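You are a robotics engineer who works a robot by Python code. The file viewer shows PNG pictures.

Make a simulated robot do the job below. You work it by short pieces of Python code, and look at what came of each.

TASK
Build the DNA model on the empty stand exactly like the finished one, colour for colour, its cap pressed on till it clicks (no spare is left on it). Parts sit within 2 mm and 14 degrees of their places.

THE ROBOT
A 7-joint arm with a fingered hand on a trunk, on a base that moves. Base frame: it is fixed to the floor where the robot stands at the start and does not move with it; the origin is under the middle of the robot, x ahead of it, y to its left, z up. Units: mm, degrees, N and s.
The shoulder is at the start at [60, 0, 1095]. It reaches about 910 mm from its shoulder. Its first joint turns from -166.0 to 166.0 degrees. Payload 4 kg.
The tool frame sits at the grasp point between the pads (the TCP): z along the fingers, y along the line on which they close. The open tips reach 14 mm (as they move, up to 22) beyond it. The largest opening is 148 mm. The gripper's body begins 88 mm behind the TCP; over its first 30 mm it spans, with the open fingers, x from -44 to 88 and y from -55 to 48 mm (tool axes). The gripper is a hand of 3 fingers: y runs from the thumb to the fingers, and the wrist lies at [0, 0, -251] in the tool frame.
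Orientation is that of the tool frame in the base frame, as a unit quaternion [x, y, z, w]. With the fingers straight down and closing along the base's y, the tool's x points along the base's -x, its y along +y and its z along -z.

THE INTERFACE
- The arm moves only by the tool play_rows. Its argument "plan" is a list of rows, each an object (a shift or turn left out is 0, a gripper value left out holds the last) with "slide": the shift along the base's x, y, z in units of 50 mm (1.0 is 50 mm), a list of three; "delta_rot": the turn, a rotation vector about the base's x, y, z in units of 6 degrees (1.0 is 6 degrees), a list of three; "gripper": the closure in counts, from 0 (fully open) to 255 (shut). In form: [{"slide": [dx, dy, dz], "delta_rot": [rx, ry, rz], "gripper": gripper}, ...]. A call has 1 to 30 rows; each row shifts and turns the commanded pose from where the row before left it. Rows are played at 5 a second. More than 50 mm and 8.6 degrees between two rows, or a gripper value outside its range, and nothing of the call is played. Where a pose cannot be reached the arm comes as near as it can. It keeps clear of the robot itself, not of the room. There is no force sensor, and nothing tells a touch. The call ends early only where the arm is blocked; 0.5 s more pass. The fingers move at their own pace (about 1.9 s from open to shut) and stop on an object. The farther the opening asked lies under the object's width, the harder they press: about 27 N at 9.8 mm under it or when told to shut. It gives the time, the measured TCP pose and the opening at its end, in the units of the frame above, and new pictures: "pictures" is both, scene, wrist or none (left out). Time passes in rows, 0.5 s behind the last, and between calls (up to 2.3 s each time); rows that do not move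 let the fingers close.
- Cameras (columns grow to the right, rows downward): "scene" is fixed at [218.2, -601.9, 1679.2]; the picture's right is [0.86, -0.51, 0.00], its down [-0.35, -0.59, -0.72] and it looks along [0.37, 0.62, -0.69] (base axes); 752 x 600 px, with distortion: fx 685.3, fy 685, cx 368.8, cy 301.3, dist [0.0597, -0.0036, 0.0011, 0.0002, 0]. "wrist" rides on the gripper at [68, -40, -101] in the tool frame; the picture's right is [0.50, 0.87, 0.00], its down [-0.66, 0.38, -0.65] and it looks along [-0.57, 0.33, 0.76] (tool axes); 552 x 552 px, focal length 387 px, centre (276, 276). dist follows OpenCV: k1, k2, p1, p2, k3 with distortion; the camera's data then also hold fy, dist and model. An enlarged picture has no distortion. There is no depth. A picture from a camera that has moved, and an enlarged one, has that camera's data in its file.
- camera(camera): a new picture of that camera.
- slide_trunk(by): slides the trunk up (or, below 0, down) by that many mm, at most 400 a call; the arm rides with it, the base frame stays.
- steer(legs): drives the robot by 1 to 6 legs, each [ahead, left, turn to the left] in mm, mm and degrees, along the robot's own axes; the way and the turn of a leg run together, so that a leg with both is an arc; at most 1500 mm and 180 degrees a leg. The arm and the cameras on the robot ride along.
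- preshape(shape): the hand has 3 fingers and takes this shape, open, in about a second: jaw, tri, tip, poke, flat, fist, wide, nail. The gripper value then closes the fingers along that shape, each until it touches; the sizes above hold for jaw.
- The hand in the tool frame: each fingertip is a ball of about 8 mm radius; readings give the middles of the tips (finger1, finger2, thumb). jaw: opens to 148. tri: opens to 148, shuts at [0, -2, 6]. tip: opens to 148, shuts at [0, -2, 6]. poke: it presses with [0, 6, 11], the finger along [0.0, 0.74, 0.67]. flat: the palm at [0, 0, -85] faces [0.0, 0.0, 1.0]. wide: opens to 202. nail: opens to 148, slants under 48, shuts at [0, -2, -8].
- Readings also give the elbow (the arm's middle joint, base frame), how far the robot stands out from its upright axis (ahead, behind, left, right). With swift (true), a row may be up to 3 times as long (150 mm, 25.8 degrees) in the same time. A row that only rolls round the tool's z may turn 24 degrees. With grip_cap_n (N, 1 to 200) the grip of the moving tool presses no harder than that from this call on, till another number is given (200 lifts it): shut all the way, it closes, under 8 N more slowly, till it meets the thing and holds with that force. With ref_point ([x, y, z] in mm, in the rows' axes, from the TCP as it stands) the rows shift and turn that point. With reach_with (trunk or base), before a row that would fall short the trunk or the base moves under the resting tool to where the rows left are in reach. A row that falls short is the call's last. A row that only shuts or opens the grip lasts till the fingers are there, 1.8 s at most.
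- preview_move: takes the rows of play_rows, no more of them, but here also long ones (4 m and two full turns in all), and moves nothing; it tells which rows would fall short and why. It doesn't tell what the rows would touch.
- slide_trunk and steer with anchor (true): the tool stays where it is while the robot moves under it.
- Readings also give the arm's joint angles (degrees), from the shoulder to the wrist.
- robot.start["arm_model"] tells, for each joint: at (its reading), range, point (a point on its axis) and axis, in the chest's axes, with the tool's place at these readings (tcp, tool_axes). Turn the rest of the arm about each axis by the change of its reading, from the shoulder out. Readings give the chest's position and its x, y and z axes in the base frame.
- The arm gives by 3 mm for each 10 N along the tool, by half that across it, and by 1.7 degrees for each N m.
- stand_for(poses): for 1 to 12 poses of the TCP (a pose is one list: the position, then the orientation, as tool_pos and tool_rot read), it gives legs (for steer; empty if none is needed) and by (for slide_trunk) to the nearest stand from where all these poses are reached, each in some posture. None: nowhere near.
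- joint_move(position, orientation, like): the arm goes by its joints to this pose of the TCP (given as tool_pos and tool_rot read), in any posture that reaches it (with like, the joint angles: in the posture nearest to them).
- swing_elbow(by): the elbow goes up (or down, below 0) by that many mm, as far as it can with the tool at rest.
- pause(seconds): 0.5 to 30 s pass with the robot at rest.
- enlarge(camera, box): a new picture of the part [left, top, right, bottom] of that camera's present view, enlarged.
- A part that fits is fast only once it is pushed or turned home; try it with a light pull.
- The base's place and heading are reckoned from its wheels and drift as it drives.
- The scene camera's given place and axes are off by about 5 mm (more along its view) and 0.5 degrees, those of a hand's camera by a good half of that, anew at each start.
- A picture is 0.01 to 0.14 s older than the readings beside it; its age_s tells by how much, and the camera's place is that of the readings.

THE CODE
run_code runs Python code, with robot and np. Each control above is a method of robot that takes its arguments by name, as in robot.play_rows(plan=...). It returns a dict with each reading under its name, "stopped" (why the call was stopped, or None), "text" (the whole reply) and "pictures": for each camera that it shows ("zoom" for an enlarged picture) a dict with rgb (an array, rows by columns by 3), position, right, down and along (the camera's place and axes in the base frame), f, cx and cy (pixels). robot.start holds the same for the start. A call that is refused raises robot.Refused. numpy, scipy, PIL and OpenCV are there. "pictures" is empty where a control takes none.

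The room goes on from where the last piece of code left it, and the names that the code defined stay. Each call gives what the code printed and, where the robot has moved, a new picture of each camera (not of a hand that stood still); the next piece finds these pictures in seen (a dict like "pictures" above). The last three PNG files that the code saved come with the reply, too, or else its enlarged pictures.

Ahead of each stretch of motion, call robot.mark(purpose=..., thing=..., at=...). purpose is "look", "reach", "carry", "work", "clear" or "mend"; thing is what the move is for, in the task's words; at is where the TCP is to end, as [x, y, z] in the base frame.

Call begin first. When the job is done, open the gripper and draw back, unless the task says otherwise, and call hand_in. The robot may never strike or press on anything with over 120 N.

Request:
begin()

```text
The code runs in /workdir/runs/start0.
t: 0.0
tool_pos: [241.5, -235.5, 1217.9]
tool_rot: [0.0, 1.0, 0.0, 0.0]
grip_width: 148.0
shape: jaw
fingertips: [[71.1, 41.0, 5.6], [-70.9, 40.6, 6.1], [-0.2, -81.5, 5.4]]
joint angles: [26.1, -11.7, -21.3, 100.7, -4.2, 90.2, -137.0]
elbow: [22.4, 2.7, 1429.8]
trunk travel left (down, up): [-530.0, 60.0]
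robot x, y, heading: [-2.3, -2.0, -0.2]
stands out: [324.0, 285.0, 329.0, 326.0]
chest position: [0.4, -0.3, 1094.7]
chest axes: [[1.0, 0.0, 0.0], [0.0, 1.0, 0.0], [0.0, 0.0, 1.0]]
at 0 s; pictures: scene, wrist
```

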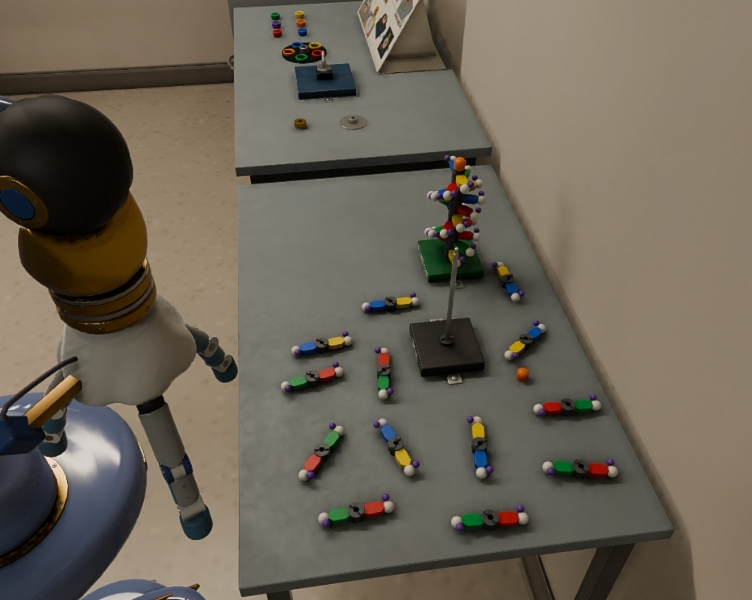

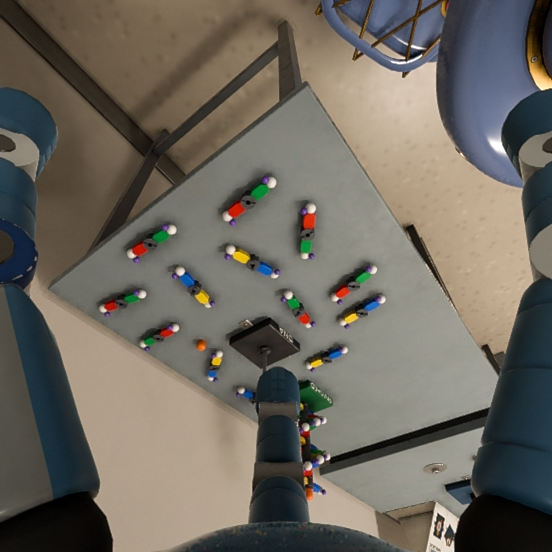

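```python
import numpy as np, cv2, json
from PIL import Image
print({k:v for k,v in robot.start.items() if k not in ('pictures','text')})
for c,p in robot.start['pictures'].items():
    print(c,{k:v for k,v in p.items() if k!='rgb'})
r=robot.enlarge(camera='scene',box=[400,145,520,295])
z1=r['pictures']['zoom']; print({k:v for k,v in z1.items() if k!='rgb'}, z1['rgb'].shape)
r=robot.enlarge(camera='scene',box=[390,240,550,400])
z2=r['pictures']['zoom']
r=robot.enlarge(camera='scene',box=[300,420,430,550])
z3=r['pictures']['zoom']
```

```text
{'stopped': None, 't': 0.0, 'tool_pos': [241.5, -235.5, 1217.9], 'tool_rot': [0.0, 1.0, 0.0, 0.0], 'grip_width': 148.0, 'shape': 'jaw', 'fingertips': [[71.1, 41.0, 5.6], [-70.9, 40.6, 6.1], [-0.2, -81.5, 5.4]], 'joint angles': [26.1, -11.7, -21.3, 100.7, -4.2, 90.2, -137.0], 'elbow': [22.4, 2.7, 1429.8], 'trunk travel left (down, up)': [-530.0, 60.0], 'robot x, y, heading': [-2.3, -2.0, -0.2], 'stands out': [324.0, 285.0, 329.0, 326.0], 'chest position': [0.4, -0.3, 1094.7], 'chest axes': [[1.0, 0.0, 0.0], [0.0, 1.0, 0.0], [0.0, 0.0, 1.0]], 'arm_model': {'at': [26.07, -11.65, -21.31, 100.71, -4.21, 90.16, -137.0], 'range': [[-164.0, 164.0], [-84.0, 118.0], [-147.0, 147.0], [2.0, 147.0], [-164.0, 164.0], [-115.0, 115.0], [-172.0, 172.0]], 'point': [[60.0, 0.0, -161.7], [60.0, 0.0, 0.2], [41.7, 8.9, 99.1], [23.1, 3.3, 336.7], [91.6, -74.2, 373.4], [241.6, -235.0, 374.1], [241.6, -235.0, 304.1]], 'axis': [[0.0, 0.0, -1.0], [0.4395, 0.8982, 0.0], [-0.1814, 0.0887, 0.9794], [0.7292, 0.6804, 0.0734], [0.682, -0.7313, 0.0029], [0.7313, 0.682, 0.0001], [0.0001, 0.0, -1.0]], 'slides': [False, False, False, False, False, False, False], 'tcp': [241.6, -235.0, 123.4], 'tool_axes': [[-1.0, -0.0001, -0.0001], [-0.0001, 1.0, 0.0], [0.0001, 0.0, -1.0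]]}}
scene {'position': array([ 218.2, -601.9, 1679.2]), 'right': array([ 0.8579, -0.5138,  0.    ]), 'down': array([-0.3548, -0.5926, -0.7232]), 'along': array([ 0.3715,  0.6204, -0.6907]), 'f': 685.3, 'cx': 368.8, 'cy': 301.3, 'fy': 685.0, 'dist': array([ 0.0597, -0.0036,  0.0011,  0.0002,  0.    ]), 'model': 'radial', 'age_s': 0.044}
wrist {'position': array([ 171.9, -273.4, 1318.9]), 'right': array([-5.004e-01,  8.658e-01, -7.000e-04]), 'down': array([0.6548, 0.379 , 0.654 ]), 'along': array([ 0.5664,  0.3268, -0.7565]), 'f': 387.1, 'cx': 276.0, 'cy': 276.0, 'age_s': 0.033}
{'position': array([ 218.2, -601.9, 1679.2]), 'right': array([ 0.8579, -0.5138,  0.    ]), 'down': array([-0.3548, -0.5926, -0.7232]), 'along': array([ 0.3715,  0.6204, -0.6907]), 'f': 2742.3, 'cx': 12.1, 'cy': 624.1, 'age_s': 0.044} (599, 752, 3)
at 0 s; pictures: 002_zoom.png, 003_zoom.png, 004_zoom.png
```

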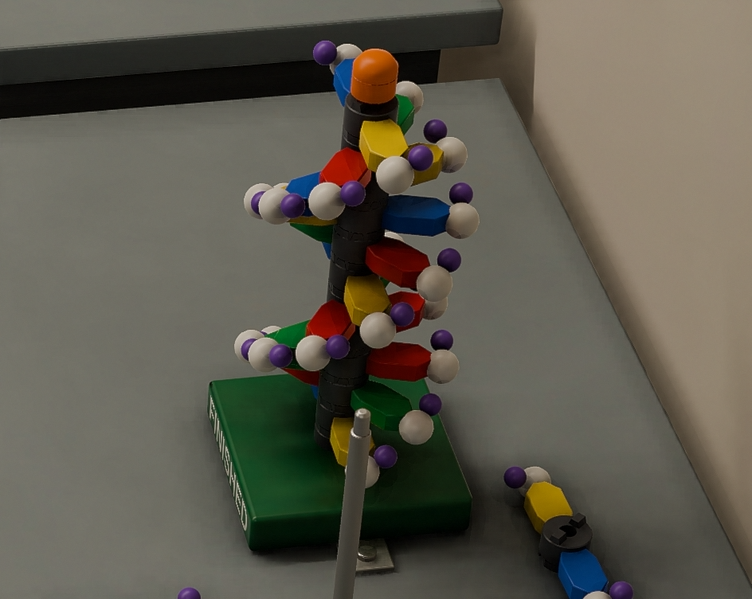

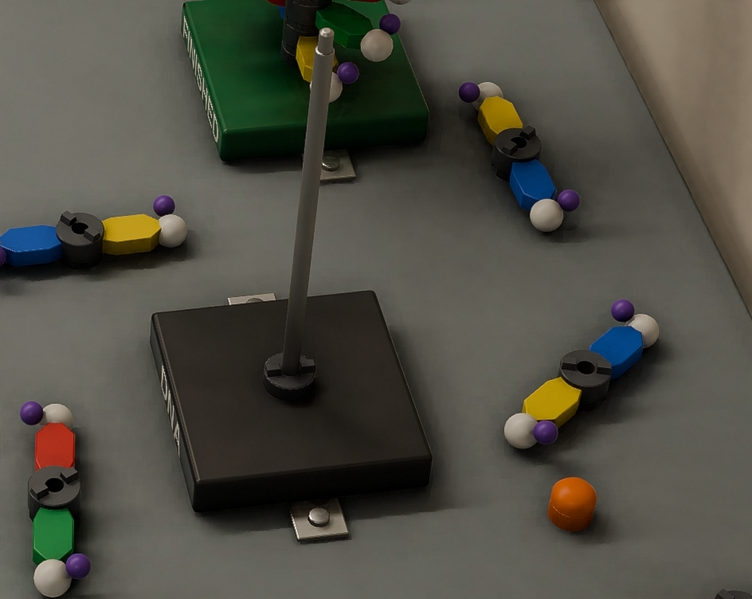

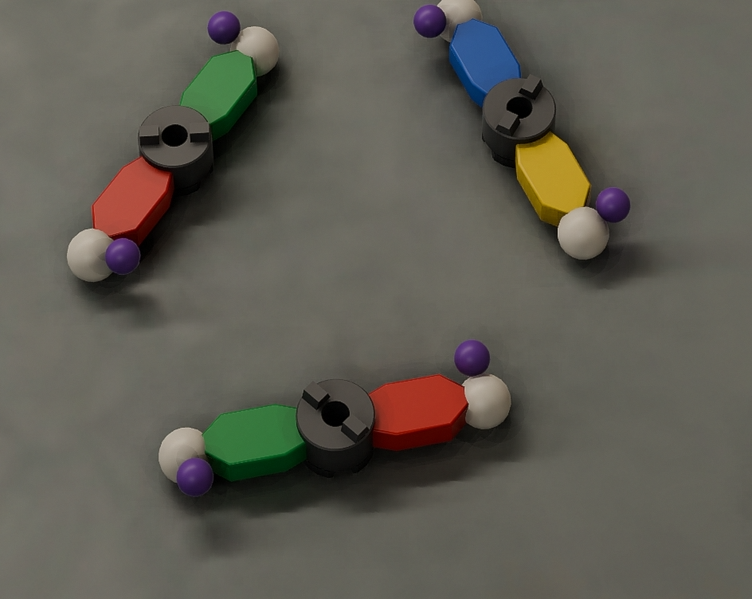

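```python
def zoom(box,cam='scene',name=None):
    r=robot.enlarge(camera=cam,box=box)
    z=r['pictures']['zoom']
    if name: Image.fromarray(z['rgb']).save(name)
    return z
zA=zoom([410,150,510,230])
zB=zoom([410,200,510,280])
zC=zoom([400,300,500,380])
print({k:v for k,v in zA.items() if k!='rgb'})
```

```text
{'position': array([ 218.2, -601.9, 1679.2]), 'right': array([ 0.8579, -0.5138,  0.    ]), 'down': array([-0.3548, -0.5926, -0.7232]), 'along': array([ 0.3715,  0.6204, -0.6907]), 'f': 5141.4, 'cx': -306.2, 'cy': 1132.7, 'age_s': 0.044}
at 0 s; pictures: 005_zoom.png, 006_zoom.png, 007_zoom.png
```

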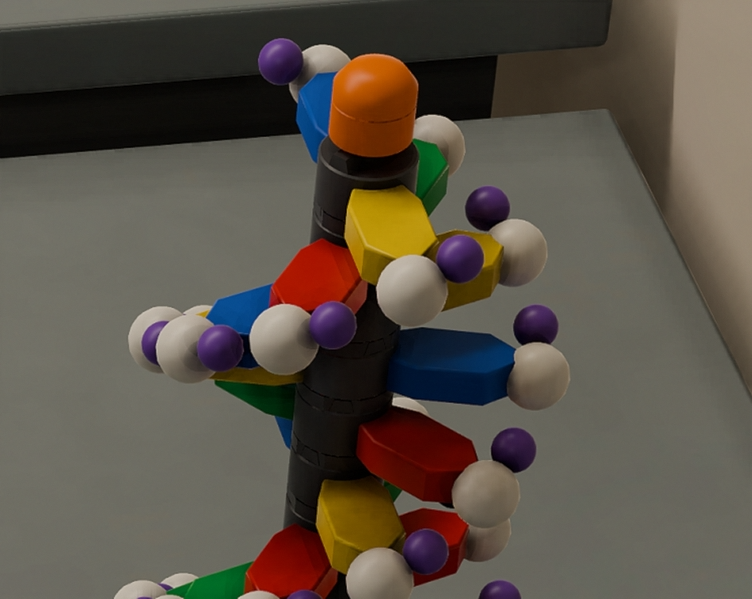

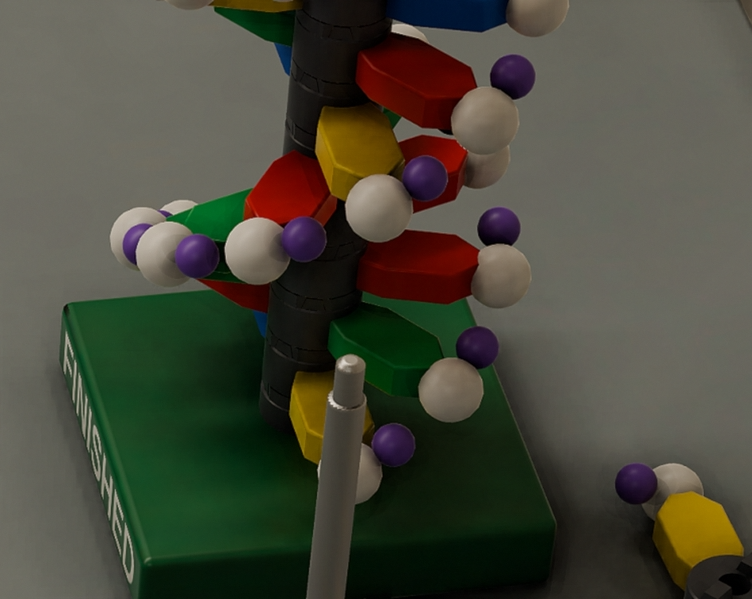

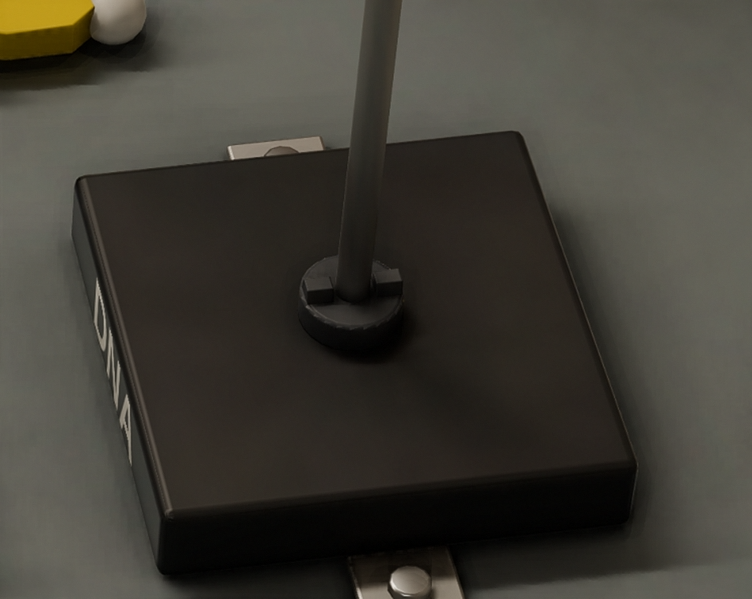

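```python
wA=zoom([270,370,370,510],'wrist')
wB=zoom([190,290,330,400],'wrist')
wC=zoom([200,160,340,290],'wrist')
for z in (wA,wB,wC): print({k:v for k,v in z.items() if k!='rgb'},z['rgb'].shape)
```

```text
{'position': array([ 171.9, -273.4, 1318.9]), 'right': array([-5.004e-01,  8.658e-01, -7.000e-04]), 'down': array([0.6548, 0.379 , 0.654 ]), 'along': array([ 0.5664,  0.3268, -0.7565]), 'f': 1526.1, 'cx': 102.5, 'cy': -370.6, 'age_s': 0.033} (552, 552, 3)
{'position': array([ 171.9, -273.4, 1318.9]), 'right': array([-5.004e-01,  8.658e-01, -7.000e-04]), 'down': array([0.6548, 0.379 , 0.654 ]), 'along': array([ 0.5664,  0.3268, -0.7565]), 'f': 1526.1, 'cx': 339.1, 'cy': 3.9, 'age_s': 0.033} (552, 552, 3)
{'position': array([ 171.9, -273.4, 1318.9]), 'right': array([-5.004e-01,  8.658e-01, -7.000e-04]), 'down': array([0.6548, 0.379 , 0.654 ]), 'along': array([ 0.5664,  0.3268, -0.7565]), 'f': 1526.1, 'cx': 299.7, 'cy': 477.1, 'age_s': 0.033} (552, 552, 3)
at 0 s; pictures: 008_zoom.png, 009_zoom.png, 010_zoom.png
```

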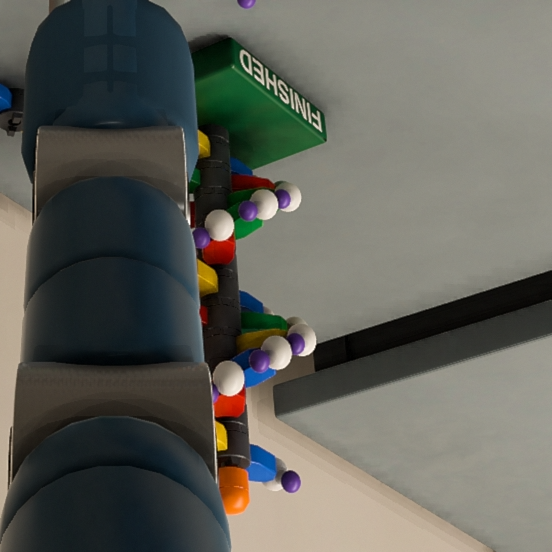

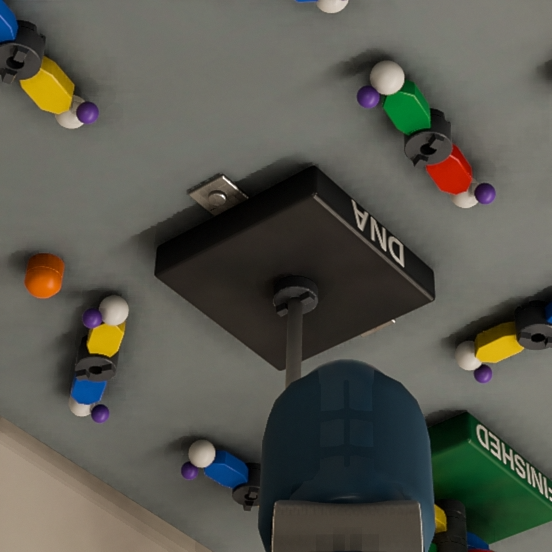

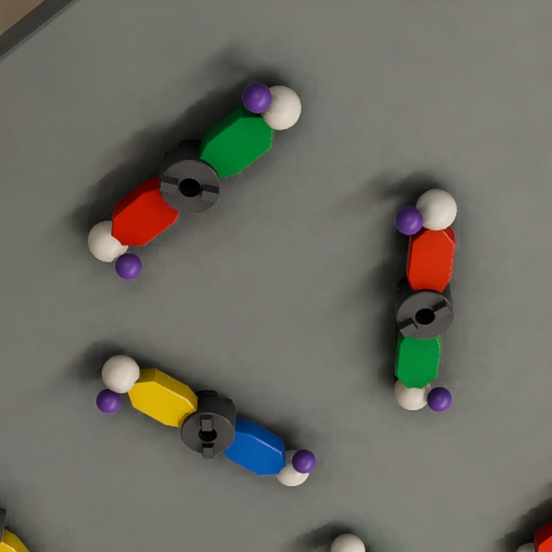

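```python
from scipy.spatial.transform import Rotation as Rot
from scipy.optimize import least_squares
def camR(c): return np.array([c['right'],c['down'],c['along']],float)
def ray(c,u,v):
    if 'dist' in c and c['dist'] is not None and np.any(c['dist']):
        K=np.array([[c['f'],0,c['cx']],[0,c.get('fy',c['f']),c['cy']],[0,0,1.]])
        x,y=cv2.undistortPoints(np.array([[[u,v]]],float),K,np.array(c['dist']))[0,0]
    else: x,y=(u-c['cx'])/c['f'],(v-c['cy'])/c['f']
    d=camR(c).T@np.array([x,y,1.]); return np.array(c['position'],float),d/np.linalg.norm(d)
def proj(c,P):
    P=np.atleast_2d(np.array(P,float)); q=(P-c['position'])@camR(c).T
    if 'dist' in c and c['dist'] is not None and np.any(c['dist']):
        K=np.array([[c['f'],0,c['cx']],[0,c.get('fy',c['f']),c['cy']],[0,0,1.]])
        return cv2.projectPoints(q,np.zeros(3),np.zeros(3),K,np.array(c['dist']))[0][:,0]
    return np.c_[c['f']*q[:,0]/q[:,2]+c['cx'],c['f']*q[:,1]/q[:,2]+c['cy']]
def onz(c,u,v,z):
    o,d=ray(c,u,v); return o+d*(z-o[2])/d[2]
def tri(rays):
    A=np.zeros((3,3));b=np.zeros(3)
    for o,d in rays:
        M=np.eye(3)-np.outer(d,d);A+=M;b+=M@o
    p=np.linalg.solve(A,b)
    return p,[np.linalg.norm(np.cross(p-o,d)) for o,d in rays]
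np.set_printoptions(precision=2,suppress=True,linewidth=160)
S0=robot.start['pictures']['scene'];W0=robot.start['pictures']['wrist']
pairs={'hub12':((z3,335,411),(wC,190,187)),'hub8':((z3,174,135),(wC,425,316)),'hub9':((z3,519,106),(wC,208,435)),
'p12g':((z3,195,477),(wC,257,98)),'p12r':((z3,472,357),(wC,128,266)),'w12g':((z3,186,454),(wC,279,108)),'w12r':((z3,485,402),(wC,108,241)),
'p8r':((z3,122,256),(wC,409,221)),'p8g':((z3,224,27),(wC,440,399)),
'c_near_l':((zC,168,516),(wB,314,194)),'c_near_r':((zC,636,464),(wB,157,275)),'c_far_l':((zC,79,180),(wB,434,299)),'c_far_r':((zC,520,133),(wB,281,369)),
'cap':((z2,573,500),(wB,43,279)),'capF':((zA,375,96),(wA,233,497)),'pF':((zA,281,61),(wA,290,481))}
for k,(a,b) in pairs.items():
    p,e=tri([ray(*a),ray(*b)]); print(k,p,np.round(e,1))
```

```text
hub12 [ 464.3  -155.53  780.36] [0.2 0.2]
hub8 [469.69 -39.88 779.55] [0.3 0.3]
hub9 [573.65 -89.9  780.74] [0.2 0.2]
p12g [ 417.76 -150.81  777.38] [0.3 0.3]
p12r [ 511.11 -160.6   778.99] [0. 0.]
w12g [ 420.21 -139.7   771.17] [0.1 0.1]
w12r [ 509.24 -171.67  770.51] [0.3 0.3]
p8r [434.24 -70.71 777.78] [0.5 0.5]
p8g [505.9   -8.05 776.53] [0.3 0.3]
c_near_l [692.3   11.84 783.45] [0.1 0.1]
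c_near_r [795.42 -29.22 781.13] [0.1 0.1]
c_far_l [733.94 111.96 783.78] [0.1 0.1]
c_far_r [838.3   71.99 780.23] [0.2 0.2]
cap [839.08 -79.33 774.07] [0.3 0.3]
capF [ 911.21  234.83 1001.12] [0.4 0.4]
pF [918.04 279.88 983.54] [0.7 0.7]
at 0 s; pictures: none, as the robot has not moved
```

```python
h1=zoom([0,230,300,560])
h2=zoom([140,380,260,550])
h3=zoom([0,80,300,420])
print(proj(S0,[[241.5-71,-235.5+41,1212],[241.5+71,-235.5+41,1212],[241.5,-235.5-82,1212],[241.5,-235.5,1303],[241.5,-235.5,1469],W0['position']]))
# table corners
for uv in [(239,188),(240,588),(673,531),(497,165)]:
    print(uv,onz(S0,*uv,761))
```

```text
[[ 56.88 442.76]
 [224.15 372.27]
 [196.86 520.93]
 [134.52 366.35]
 [ 62.35 167.88]
 [ 35.52 433.05]]
(239, 188) [648.92 707.91 761.  ]
(240, 588) [ 279.23 -164.76  761.  ]
(673, 531) [ 839.84 -402.62  761.  ]
(497, 165) [1227.59  475.42  761.  ]
at 0 s; pictures: 011_zoom.png, 012_zoom.png, 013_zoom.png
```

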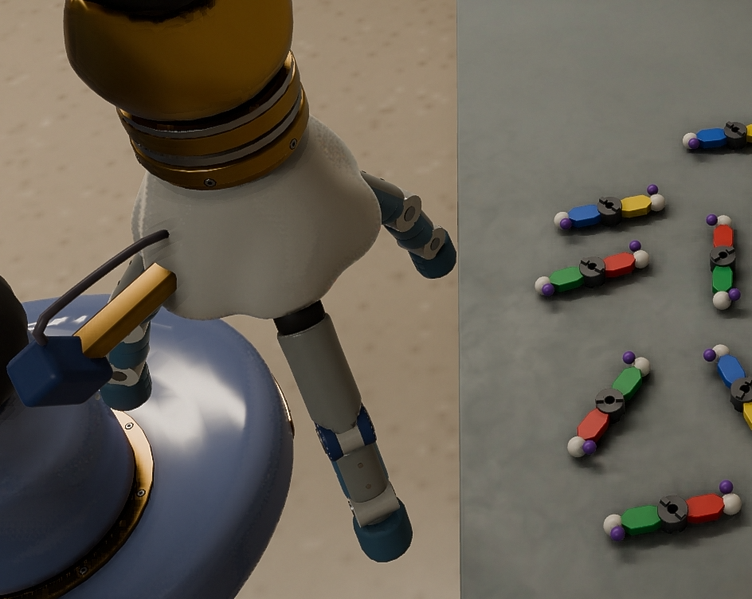

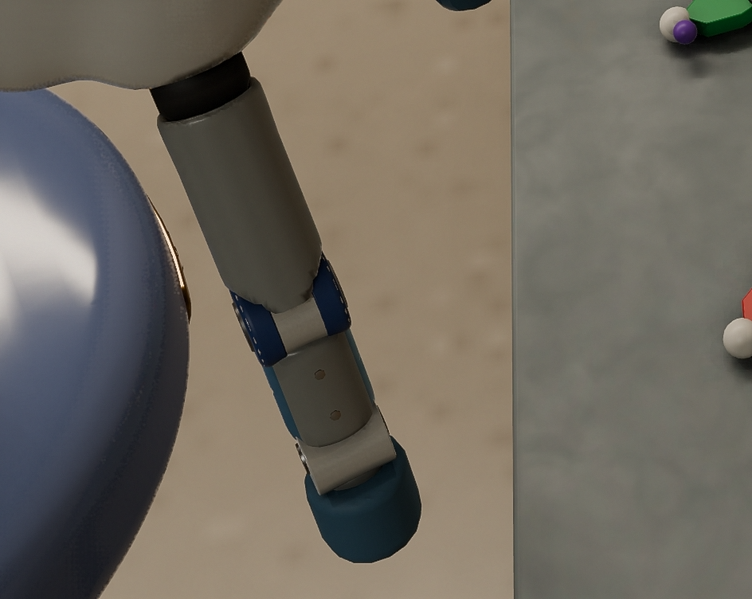

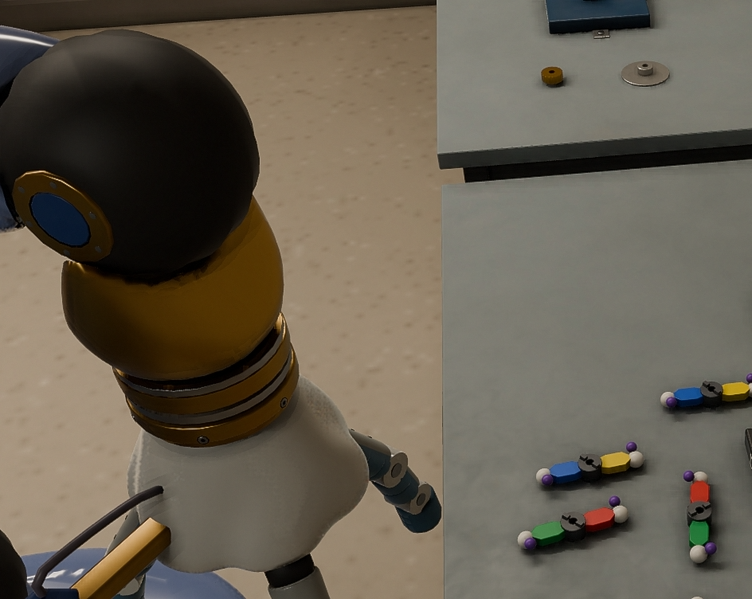

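```python
hubs_px=[(390,304),(507,281),(525,341),(322,345),(312,379),(384,373),(567,406),(322,452),(397,447),(480,447),(580,468),(356,511),(490,519)]
ZS={};ZW={}
for i,(u,v) in enumerate(hubs_px,1):
    ZS[i]=zoom([u-55,v-44,u+55,v+44])
    P=onz(S0,u,v,778); uw,vw=proj(W0,P)[0]
    ZW[i]=zoom([int(uw-46),int(vw-46),int(uw+46),int(vw+46)],'wrist')
def sheet(ims,cols,size,name):
    rows=(len(ims)+cols-1)//cols
    out=np.zeros((rows*size[1],cols*size[0],3),np.uint8)
    for k,im in enumerate(ims):
        out[k//cols*size[1]:(k//cols+1)*size[1],k%cols*size[0]:(k%cols+1)*size[0]]=cv2.resize(im,size,interpolation=cv2.INTER_AREA)
    Image.fromarray(out).save(name)
sheet([ZS[i]['rgb'] for i in ZS],4,(376,300),'s_sheet.png')
sheet([ZW[i]['rgb'] for i in ZW],4,(330,330),'w_sheet.png')
Image.fromarray(cv2.resize(ZS[13]['rgb'],None,fx=2,fy=2,interpolation=cv2.INTER_CUBIC)).save('r13.png')
```

```text
at 0 s; pictures: s_sheet.png, w_sheet.png, r13.png
```

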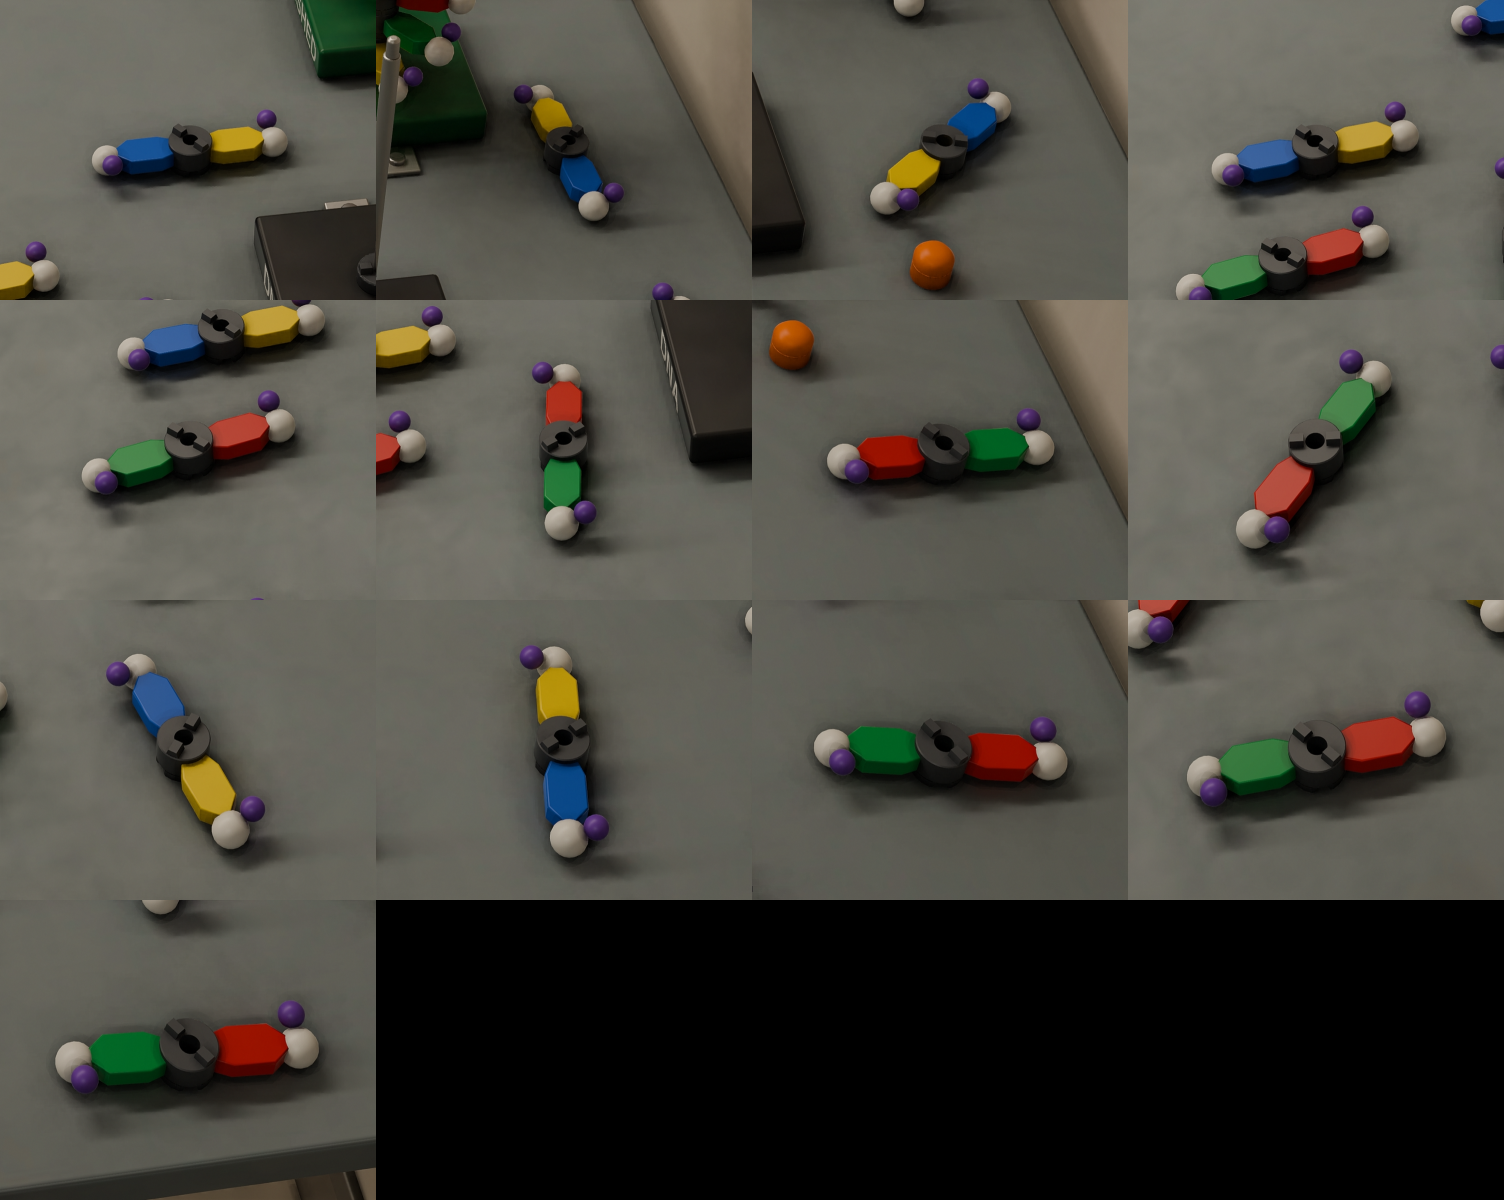

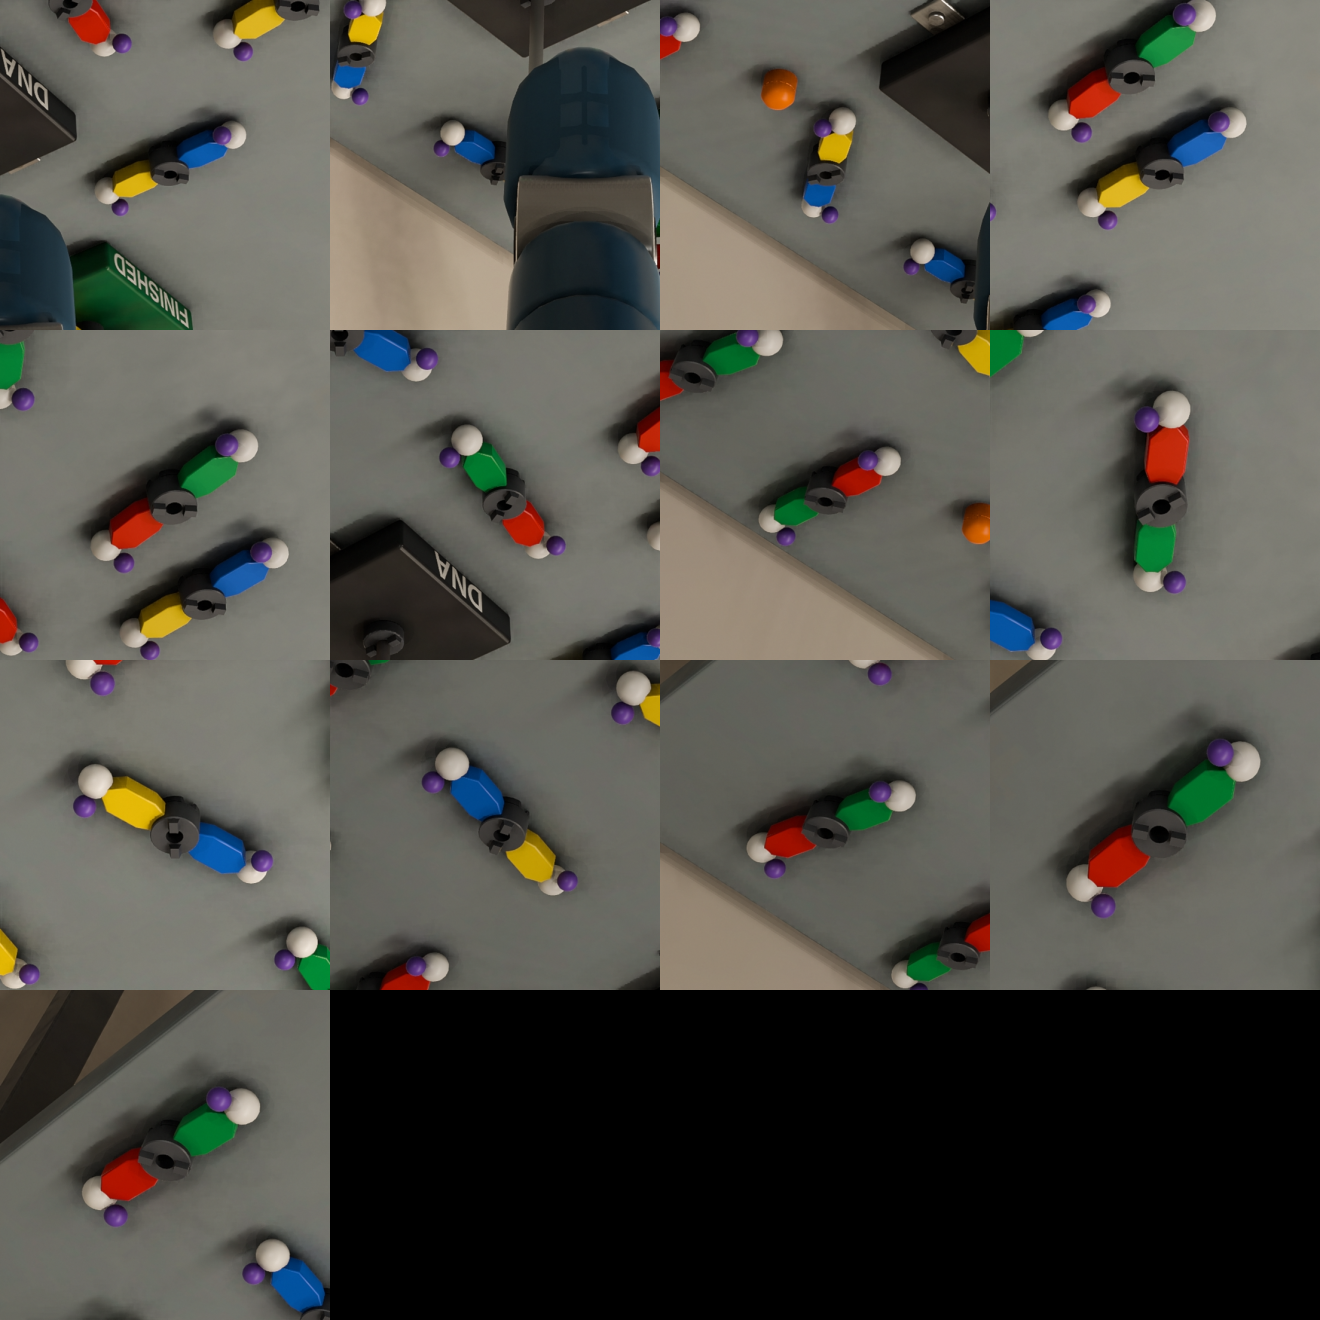

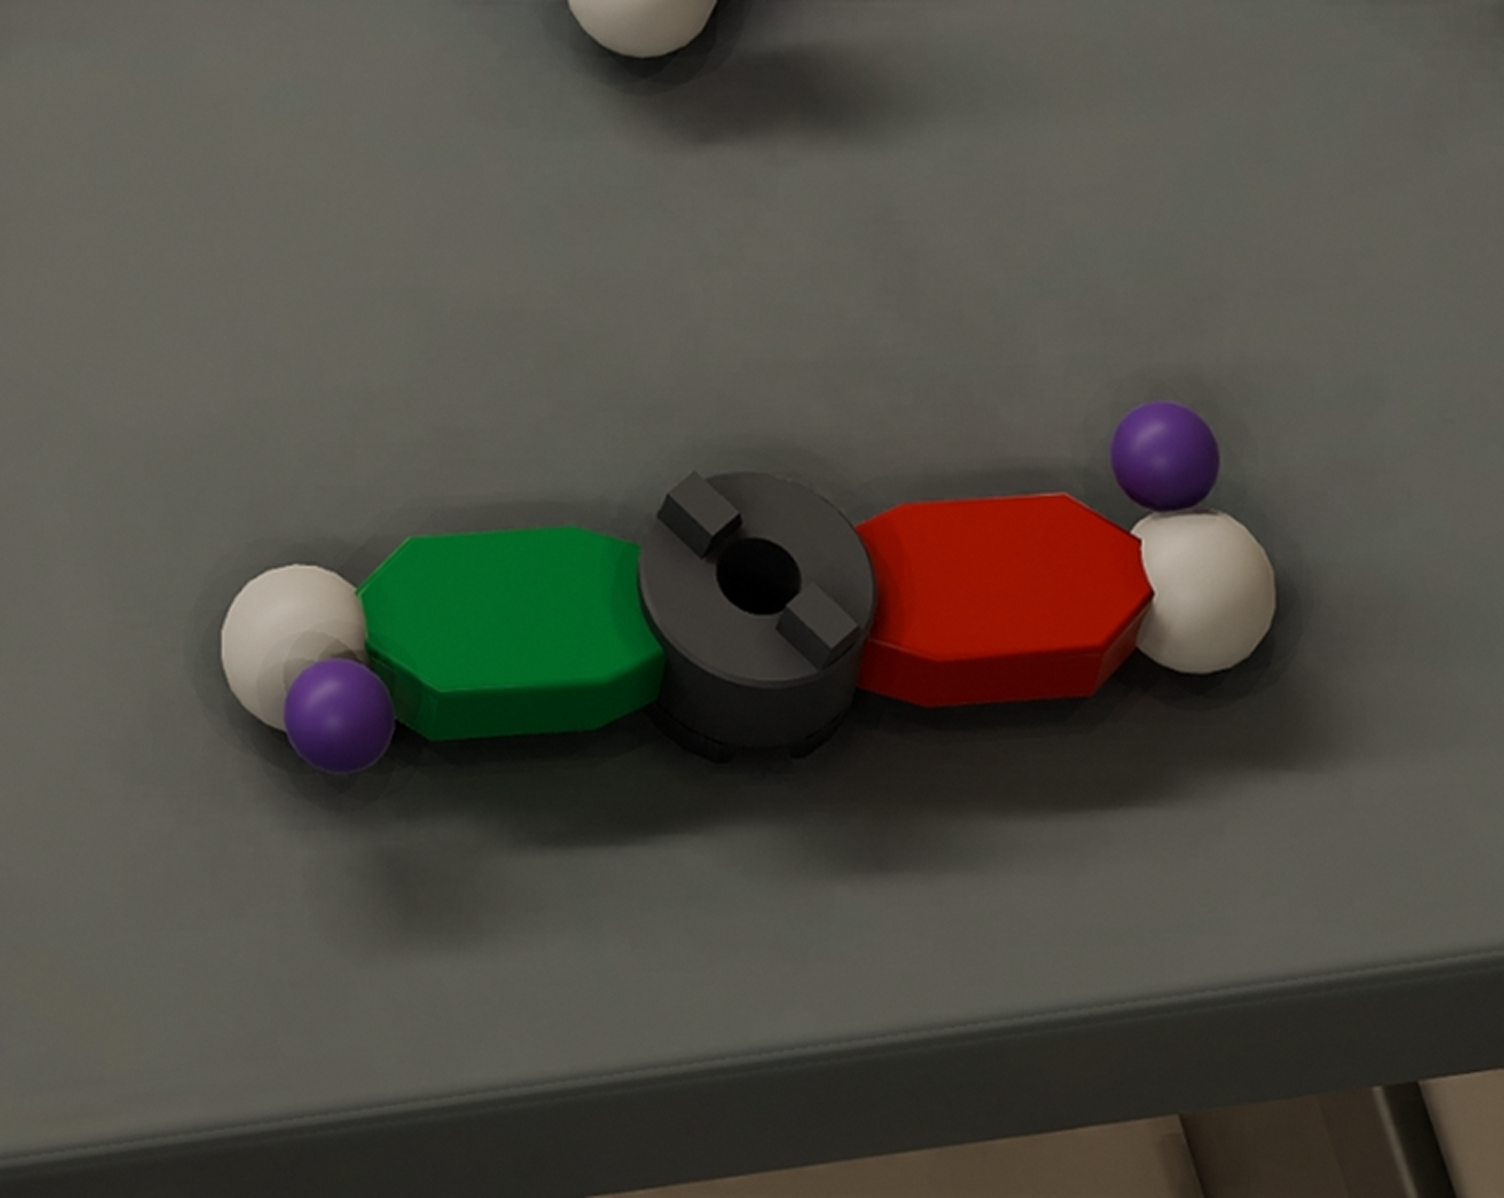

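```python
def purple_mask(rgb):
    hsv=cv2.cvtColor(rgb,cv2.COLOR_RGB2HSV)
    return ((hsv[...,0]>=124)&(hsv[...,0]<=152)&(hsv[...,1]>70)&(hsv[...,2]>18)).astype(np.uint8)
def blobs(mask,amin=60):
    mask=cv2.morphologyEx(mask,cv2.MORPH_CLOSE,np.ones((3,3),np.uint8))
    cs,_=cv2.findContours(mask,cv2.RETR_EXTERNAL,cv2.CHAIN_APPROX_NONE)
    out=[]
    for c in cs:
        a=cv2.contourArea(c)
        if a<amin: continue
        (x,y),r=cv2.minEnclosingCircle(c); out.append((x,y,r,a/(np.pi*r*r)))
    return out
from scipy.ndimage import map_coordinates, gaussian_filter
def sphere_outline(c,P,R,n=48,scale=1.0):
    P=np.array(P,float);o=np.array(c['position'],float);d=P-o;D=np.linalg.norm(d);d/=D
    a=np.cross(d,c['down']);a/=np.linalg.norm(a);b=np.cross(d,a)
    t=np.linspace(0,2*np.pi,n,endpoint=False)
    Rr=R*scale/np.sqrt(1-(R/D)**2)
    return P+Rr*(np.outer(np.cos(t),a)+np.outer(np.sin(t),b)),a,b,t,D
def fit_ball(c,P,R,span=0.35,n=64,it=2,img=None):
    """refine the ray to a ball of radius R near P; returns pixel centre, apparent radius (mm at P's range), inlier share"""
    if img is None:
        if '_f' not in c: c['_f']=np.stack([gaussian_filter(np.sqrt(c['rgb'][...,k].astype(float)),0.8) for k in range(3)],-1)
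        img=c['_f']
    P=np.array(P,float);Rr=R;q=0
    for _ in range(it):
        _,a,b,t,D=sphere_outline(c,P,R,n)
        s=np.linspace(1-span,1+span,57)*Rr
        dirs=np.outer(np.cos(t),a)+np.outer(np.sin(t),b)
        pts=P+dirs[:,None,:]*s[None,:,None]
        uv=proj(c,pts.reshape(-1,3))
        v=np.stack([map_coordinates(img[...,k],[uv[:,1],uv[:,0]],order=1,mode='nearest') for k in range(3)],-1).reshape(n,len(s),3)
        g=np.linalg.norm(np.gradient(v,axis=1),axis=2); g[:,0]=g[:,-1]=0
        k=g.argmax(1); rr=s[k]; w=g.max(1)
        X=np.c_[rr*np.cos(t),rr*np.sin(t)]
        best=None;rng=np.random.default_rng(0)
        for _2 in range(200):
            id=rng.choice(n,3,replace=False);A=np.c_[2*X[id],np.ones(3)]
            try: sol=np.linalg.solve(A,(X[id]**2).sum(1))
            except: continue
            r0=np.sqrt(max(sol[2]+sol[0]**2+sol[1]**2,1e-9))
            if abs(r0/R-1)>0.15: continue
            inl=np.abs(np.linalg.norm(X-sol[:2],axis=1)-r0)<0.035*R
            if best is None or inl.sum()>best.sum(): best=inl
        if best is None or best.sum()<6: return proj(c,P)[0],R,0
        A=np.c_[2*X[best],np.ones(best.sum())];sol=np.linalg.lstsq(A,(X[best]**2).sum(1),rcond=None)[0]
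        Rr=np.sqrt(sol[2]+sol[0]**2+sol[1]**2);P=P+sol[0]*a+sol[1]*b;q=best.mean();span=0.18
    return proj(c,P)[0],Rr,q
def Rz(a):
    a=np.radians(a);return np.array([[np.cos(a),-np.sin(a),0],[np.sin(a),np.cos(a),0],[0,0,1]])
# first guess of every rung from its purple balls in the scene picture
R0={}
for i,(u,v) in enumerate(hubs_px,1):
    H=onz(S0,u,v,775)
    ps=[onz(ZS[i],x,y,778) for x,y,r,f in blobs(purple_mask(ZS[i]['rgb']))]
    best=min(((a,b) for k,a in enumerate(ps) for b in ps[k+1:]),key=lambda ab:np.linalg.norm((ab[0]+ab[1])/2-H)+abs(np.linalg.norm(ab[0]-ab[1])-94))
    c=(best[0]+best[1])/2;d=best[0]-best[1];yaw=np.degrees(np.arctan2(d[1],d[0]))-13.6
    R0[i]=(c[0],c[1],yaw)
obs=[]
for i,(x,y,yaw) in R0.items():
    line=f'{i} {x:.1f} {y:.1f} {yaw:.1f} '
    for kind,loc,rad in (('w',(47.3,0,770.8),8.0),('p',(45.6,11,778),5.2)):
        for sg in (1,-1):
            P=np.array([x,y,0])+Rz(yaw)@np.array([sg*loc[0],sg*loc[1],loc[2]])
            rs=[]
            for cn,c in (('s',ZS[i]),('w',ZW[i])):
                uv,rr,q=fit_ball(c,P,rad)
                if q>0.4: obs.append((i,kind,sg,cn,c,uv,rr,q));rs.append(ray(c,*uv))
            if len(rs)==2:
                p,e=tri(rs);line+=f'| {kind}{sg} z{p[2]:.1f} e{e[0]:.1f}'
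    print(line)
for kind in 'wp':
    for cn in 'sw': print(kind,cn,np.median([o[6] for o in obs if o[1]==kind and o[3]==cn]))
```

```text
1 738.3 185.4 158.8 | w1 z771.7 e0.0| w-1 z770.6 e0.1| p1 z778.8 e0.1| p-1 z778.0 e0.2
2 970.7 122.8 -109.6 | w1 z770.7 e0.6| p1 z777.4 e0.6
3 894.6 -20.9 -166.6 | w1 z771.9 e0.4| w-1 z770.5 e0.6| p1 z778.7 e0.2| p-1 z778.1 e0.6
4 575.4 158.3 164.2 | w1 z771.9 e0.4| w-1 z771.2 e0.2| p1 z778.7 e0.4| p-1 z778.6 e0.2
5 525.0 98.3 -190.4 | w1 z770.4 e0.5| w-1 z770.9 e0.3| p1 z778.1 e0.5| p-1 z778.6 e0.3
6 636.8 47.3 -122.2 | w1 z771.5 e0.2| w-1 z771.4 e0.2| p1 z778.6 e0.1| p-1 z778.5 e0.1
7 856.5 -169.3 154.9 | w1 z772.3 e0.3| w-1 z771.8 e0.5| p1 z779.3 e0.3| p-1 z778.8 e0.5
8 469.4 -40.4 -152.5 | w1 z770.4 e0.4| w-1 z770.9 e0.3| p1 z777.3 e0.4| p-1 z778.1 e0.3
9 573.6 -89.9 -95.6 | w1 z772.0 e0.1| w-1 z771.7 e0.2| p1 z778.9 e0.1| p-1 z778.6 e0.2
10 685.7 -156.6 -123.0 | w1 z772.4 e0.0| w-1 z772.0 e0.1| p1 z779.5 e0.1| p-1 z779.2 e0.1
11 791.7 -266.4 145.7 | w1 z772.8 e0.3| w-1 z772.5 e0.4| p1 z779.8 e0.2| p-1 z779.5 e0.4
12 464.3 -155.7 160.9 | w1 z770.1 e0.2| w-1 z771.8 e0.1| p1 z777.9 e0.2| p-1 z778.7 e0.2
13 622.2 -263.3 153.7 | w1 z772.9 e0.0| w-1 z772.5 e0.1| p1 z779.7 e0.0| p-1 z779.8 e0.1
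w s 8.419537649383866
w w 8.476796454283718
p s 5.599138387332889
p w 5.614905930277935
at 0 s; pictures: none, as the robot has not moved
```

```python
def adj(c,dp,dr):
    d=dict(c);R=Rot.from_rotvec(np.radians(dr)).as_matrix()
    d['position']=np.array(c['position'],float)+dp
    for k in ('right','down','along'): d[k]=R@np.array(c[k],float)
    return d
ids=sorted(R0)
def unpack(x): return x[:6],x[6:12],x[12:17],x[17:].reshape(-1,3)
def res(x):
    cs,cw,sh,ps=unpack(x);out=[]
    for i,kind,sg,cn,c,uv,rr,q in obs:
        px,py,yaw=ps[ids.index(i)]
        loc=(sh[0],0,sh[1]) if kind=='w' else (sh[2],sh[3],sh[1]+sh[4])
        P=np.array([px,py,0])+Rz(yaw)@np.array([sg*loc[0],sg*loc[1],loc[2]])
        k=cs if cn=='s' else cw
        cc=adj(c,k[:3],k[3:]);D=np.linalg.norm(P-cc['position'])
        out+=list((proj(cc,P)[0]-uv)*D/c['f']/0.15)
    out+=list(cs[:3]/4)+list(cs[3:]/0.4)+list(cw[:3]/2)+list(cw[3:]/0.3)
    return np.array(out)
x0=np.r_[np.zeros(12),47.3,771,45.6,11,7,np.array([R0[i] for i in ids]).ravel()]
sol=least_squares(res,x0,loss='soft_l1');cs,cw,sh,ps=unpack(sol.x)
print(cs,cw,sh,np.sqrt(np.mean(res(sol.x)**2)));print(ps)
RUNG={i:ps[k].copy() for k,i in enumerate(ids)}
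SC=lambda c:adj(c,cs[:3],cs[3:]);WC0=lambda c:adj(c,cw[:3],cw[3:])
for k,(a,b) in pairs.items():
    p,e=tri([ray(SC(a[0]),*a[1:]),ray(WC0(b[0]),*b[1:])]); print(k,p,np.round(e,1))
```

```text
[ 1.68  2.05  0.13  0.14  0.12 -0.08] [-0.39 -0.47 -0.03  0.19 -0.24 -0.01] [ 46.75 780.27  45.28  11.34   6.9 ] 0.44008277478933455
[[ 734.55  181.86  157.9 ]
 [ 964.36  118.59 -110.07]
 [ 888.84  -23.46 -167.16]
 [ 573.2   155.22  163.51]
 [ 523.12   95.76 -191.07]
 [ 633.84   44.9  -122.85]
 [ 850.53 -170.4   154.07]
 [ 467.92  -41.63 -153.05]
 [ 570.92  -91.07  -96.14]
 [ 681.79 -157.59 -123.56]
 [ 786.15 -266.45  145.06]
 [ 462.52 -156.04  160.28]
 [ 618.53 -263.04  153.07]]
hub12 [ 462.52 -155.74  788.94] [0.4 0.4]
hub8 [467.85 -41.52 788.76] [0. 0.]
hub9 [571.14 -90.67 789.01] [0. 0.]
p12g [ 416.26 -151.25  786.61] [0.1 0.1]
p12r [ 509.02 -160.68  787.25] [0.1 0.1]
w12g [ 418.67 -140.29  780.59] [0.1 0.1]
w12r [ 507.13 -171.63  778.9 ] [0.2 0.2]
p8r [432.58 -72.19 787.38] [0.2 0.2]
p8g [503.86  -9.88 785.56] [0. 0.]
c_near_l [688.95  10.08 791.89] [0.2 0.2]
c_near_r [791.01 -30.75 789.7 ] [0.4 0.4]
c_far_l [730.28 109.19 792.57] [0.2 0.2]
c_far_r [833.43  69.34 789.3 ] [0.2 0.2]
cap [834.16 -80.44 782.69] [0.1 0.1]
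capF [ 906.91  231.06 1007.81] [1. 1.]
pF [913.63 275.71 990.56] [0.1 0.1]
at 0 s; pictures: none, as the robot has not moved
```

```python
zF=zoom([385,150,535,270])
zFa=SC(zF)
for x,y,r,f in blobs(purple_mask(zF['rgb']),30): print(round(x),round(y),round(r,1),round(f,2))
Image.fromarray(cv2.resize(zF['rgb'],None,fx=2,fy=2,interpolation=cv2.INTER_CUBIC)).save('fin.png')
# rod tip and foot on the empty stand
foot,e=tri([ray(SC(zC),353,291),ray(WC0(wB),295,298)]);print(foot,e)
o,d=ray(SC(zB),350,362); 
t=((foot[:2]-o[:2])@d[:2])/(d[:2]@d[:2]);print('tip',o+d*t)
o,d=ray(SC(zB),347,400); 
t=((foot[:2]-o[:2])@d[:2])/(d[:2]@d[:2]);print('shoulder',o+d*t, 'mm/px',t*(d@zB['along'])/zB['f'])
```

```text
549 570 13.3 0.85
388 545 14.5 0.89
444 480 13.6 0.83
256 420 14.3 0.93
220 412 13.5 0.32
328 409 15.1 0.88
459 400 13.5 0.76
408 368 14.4 0.9
468 300 14.4 0.83
272 232 16.0 0.87
232 228 13.9 0.3
482 217 14.4 0.75
347 217 15.4 0.92
432 172 15.2 0.9
450 138 13.9 0.72
312 40 16.2 0.87
[760.94  39.27 799.21] [np.float64(0.49513882494970723), np.float64(0.4951388249497259)]
tip [ 760.33   39.79 1004.43]
shoulder [760.51  39.64 994.27] mm/px 0.20847114935743213
at 0 s; pictures: fin.png
```

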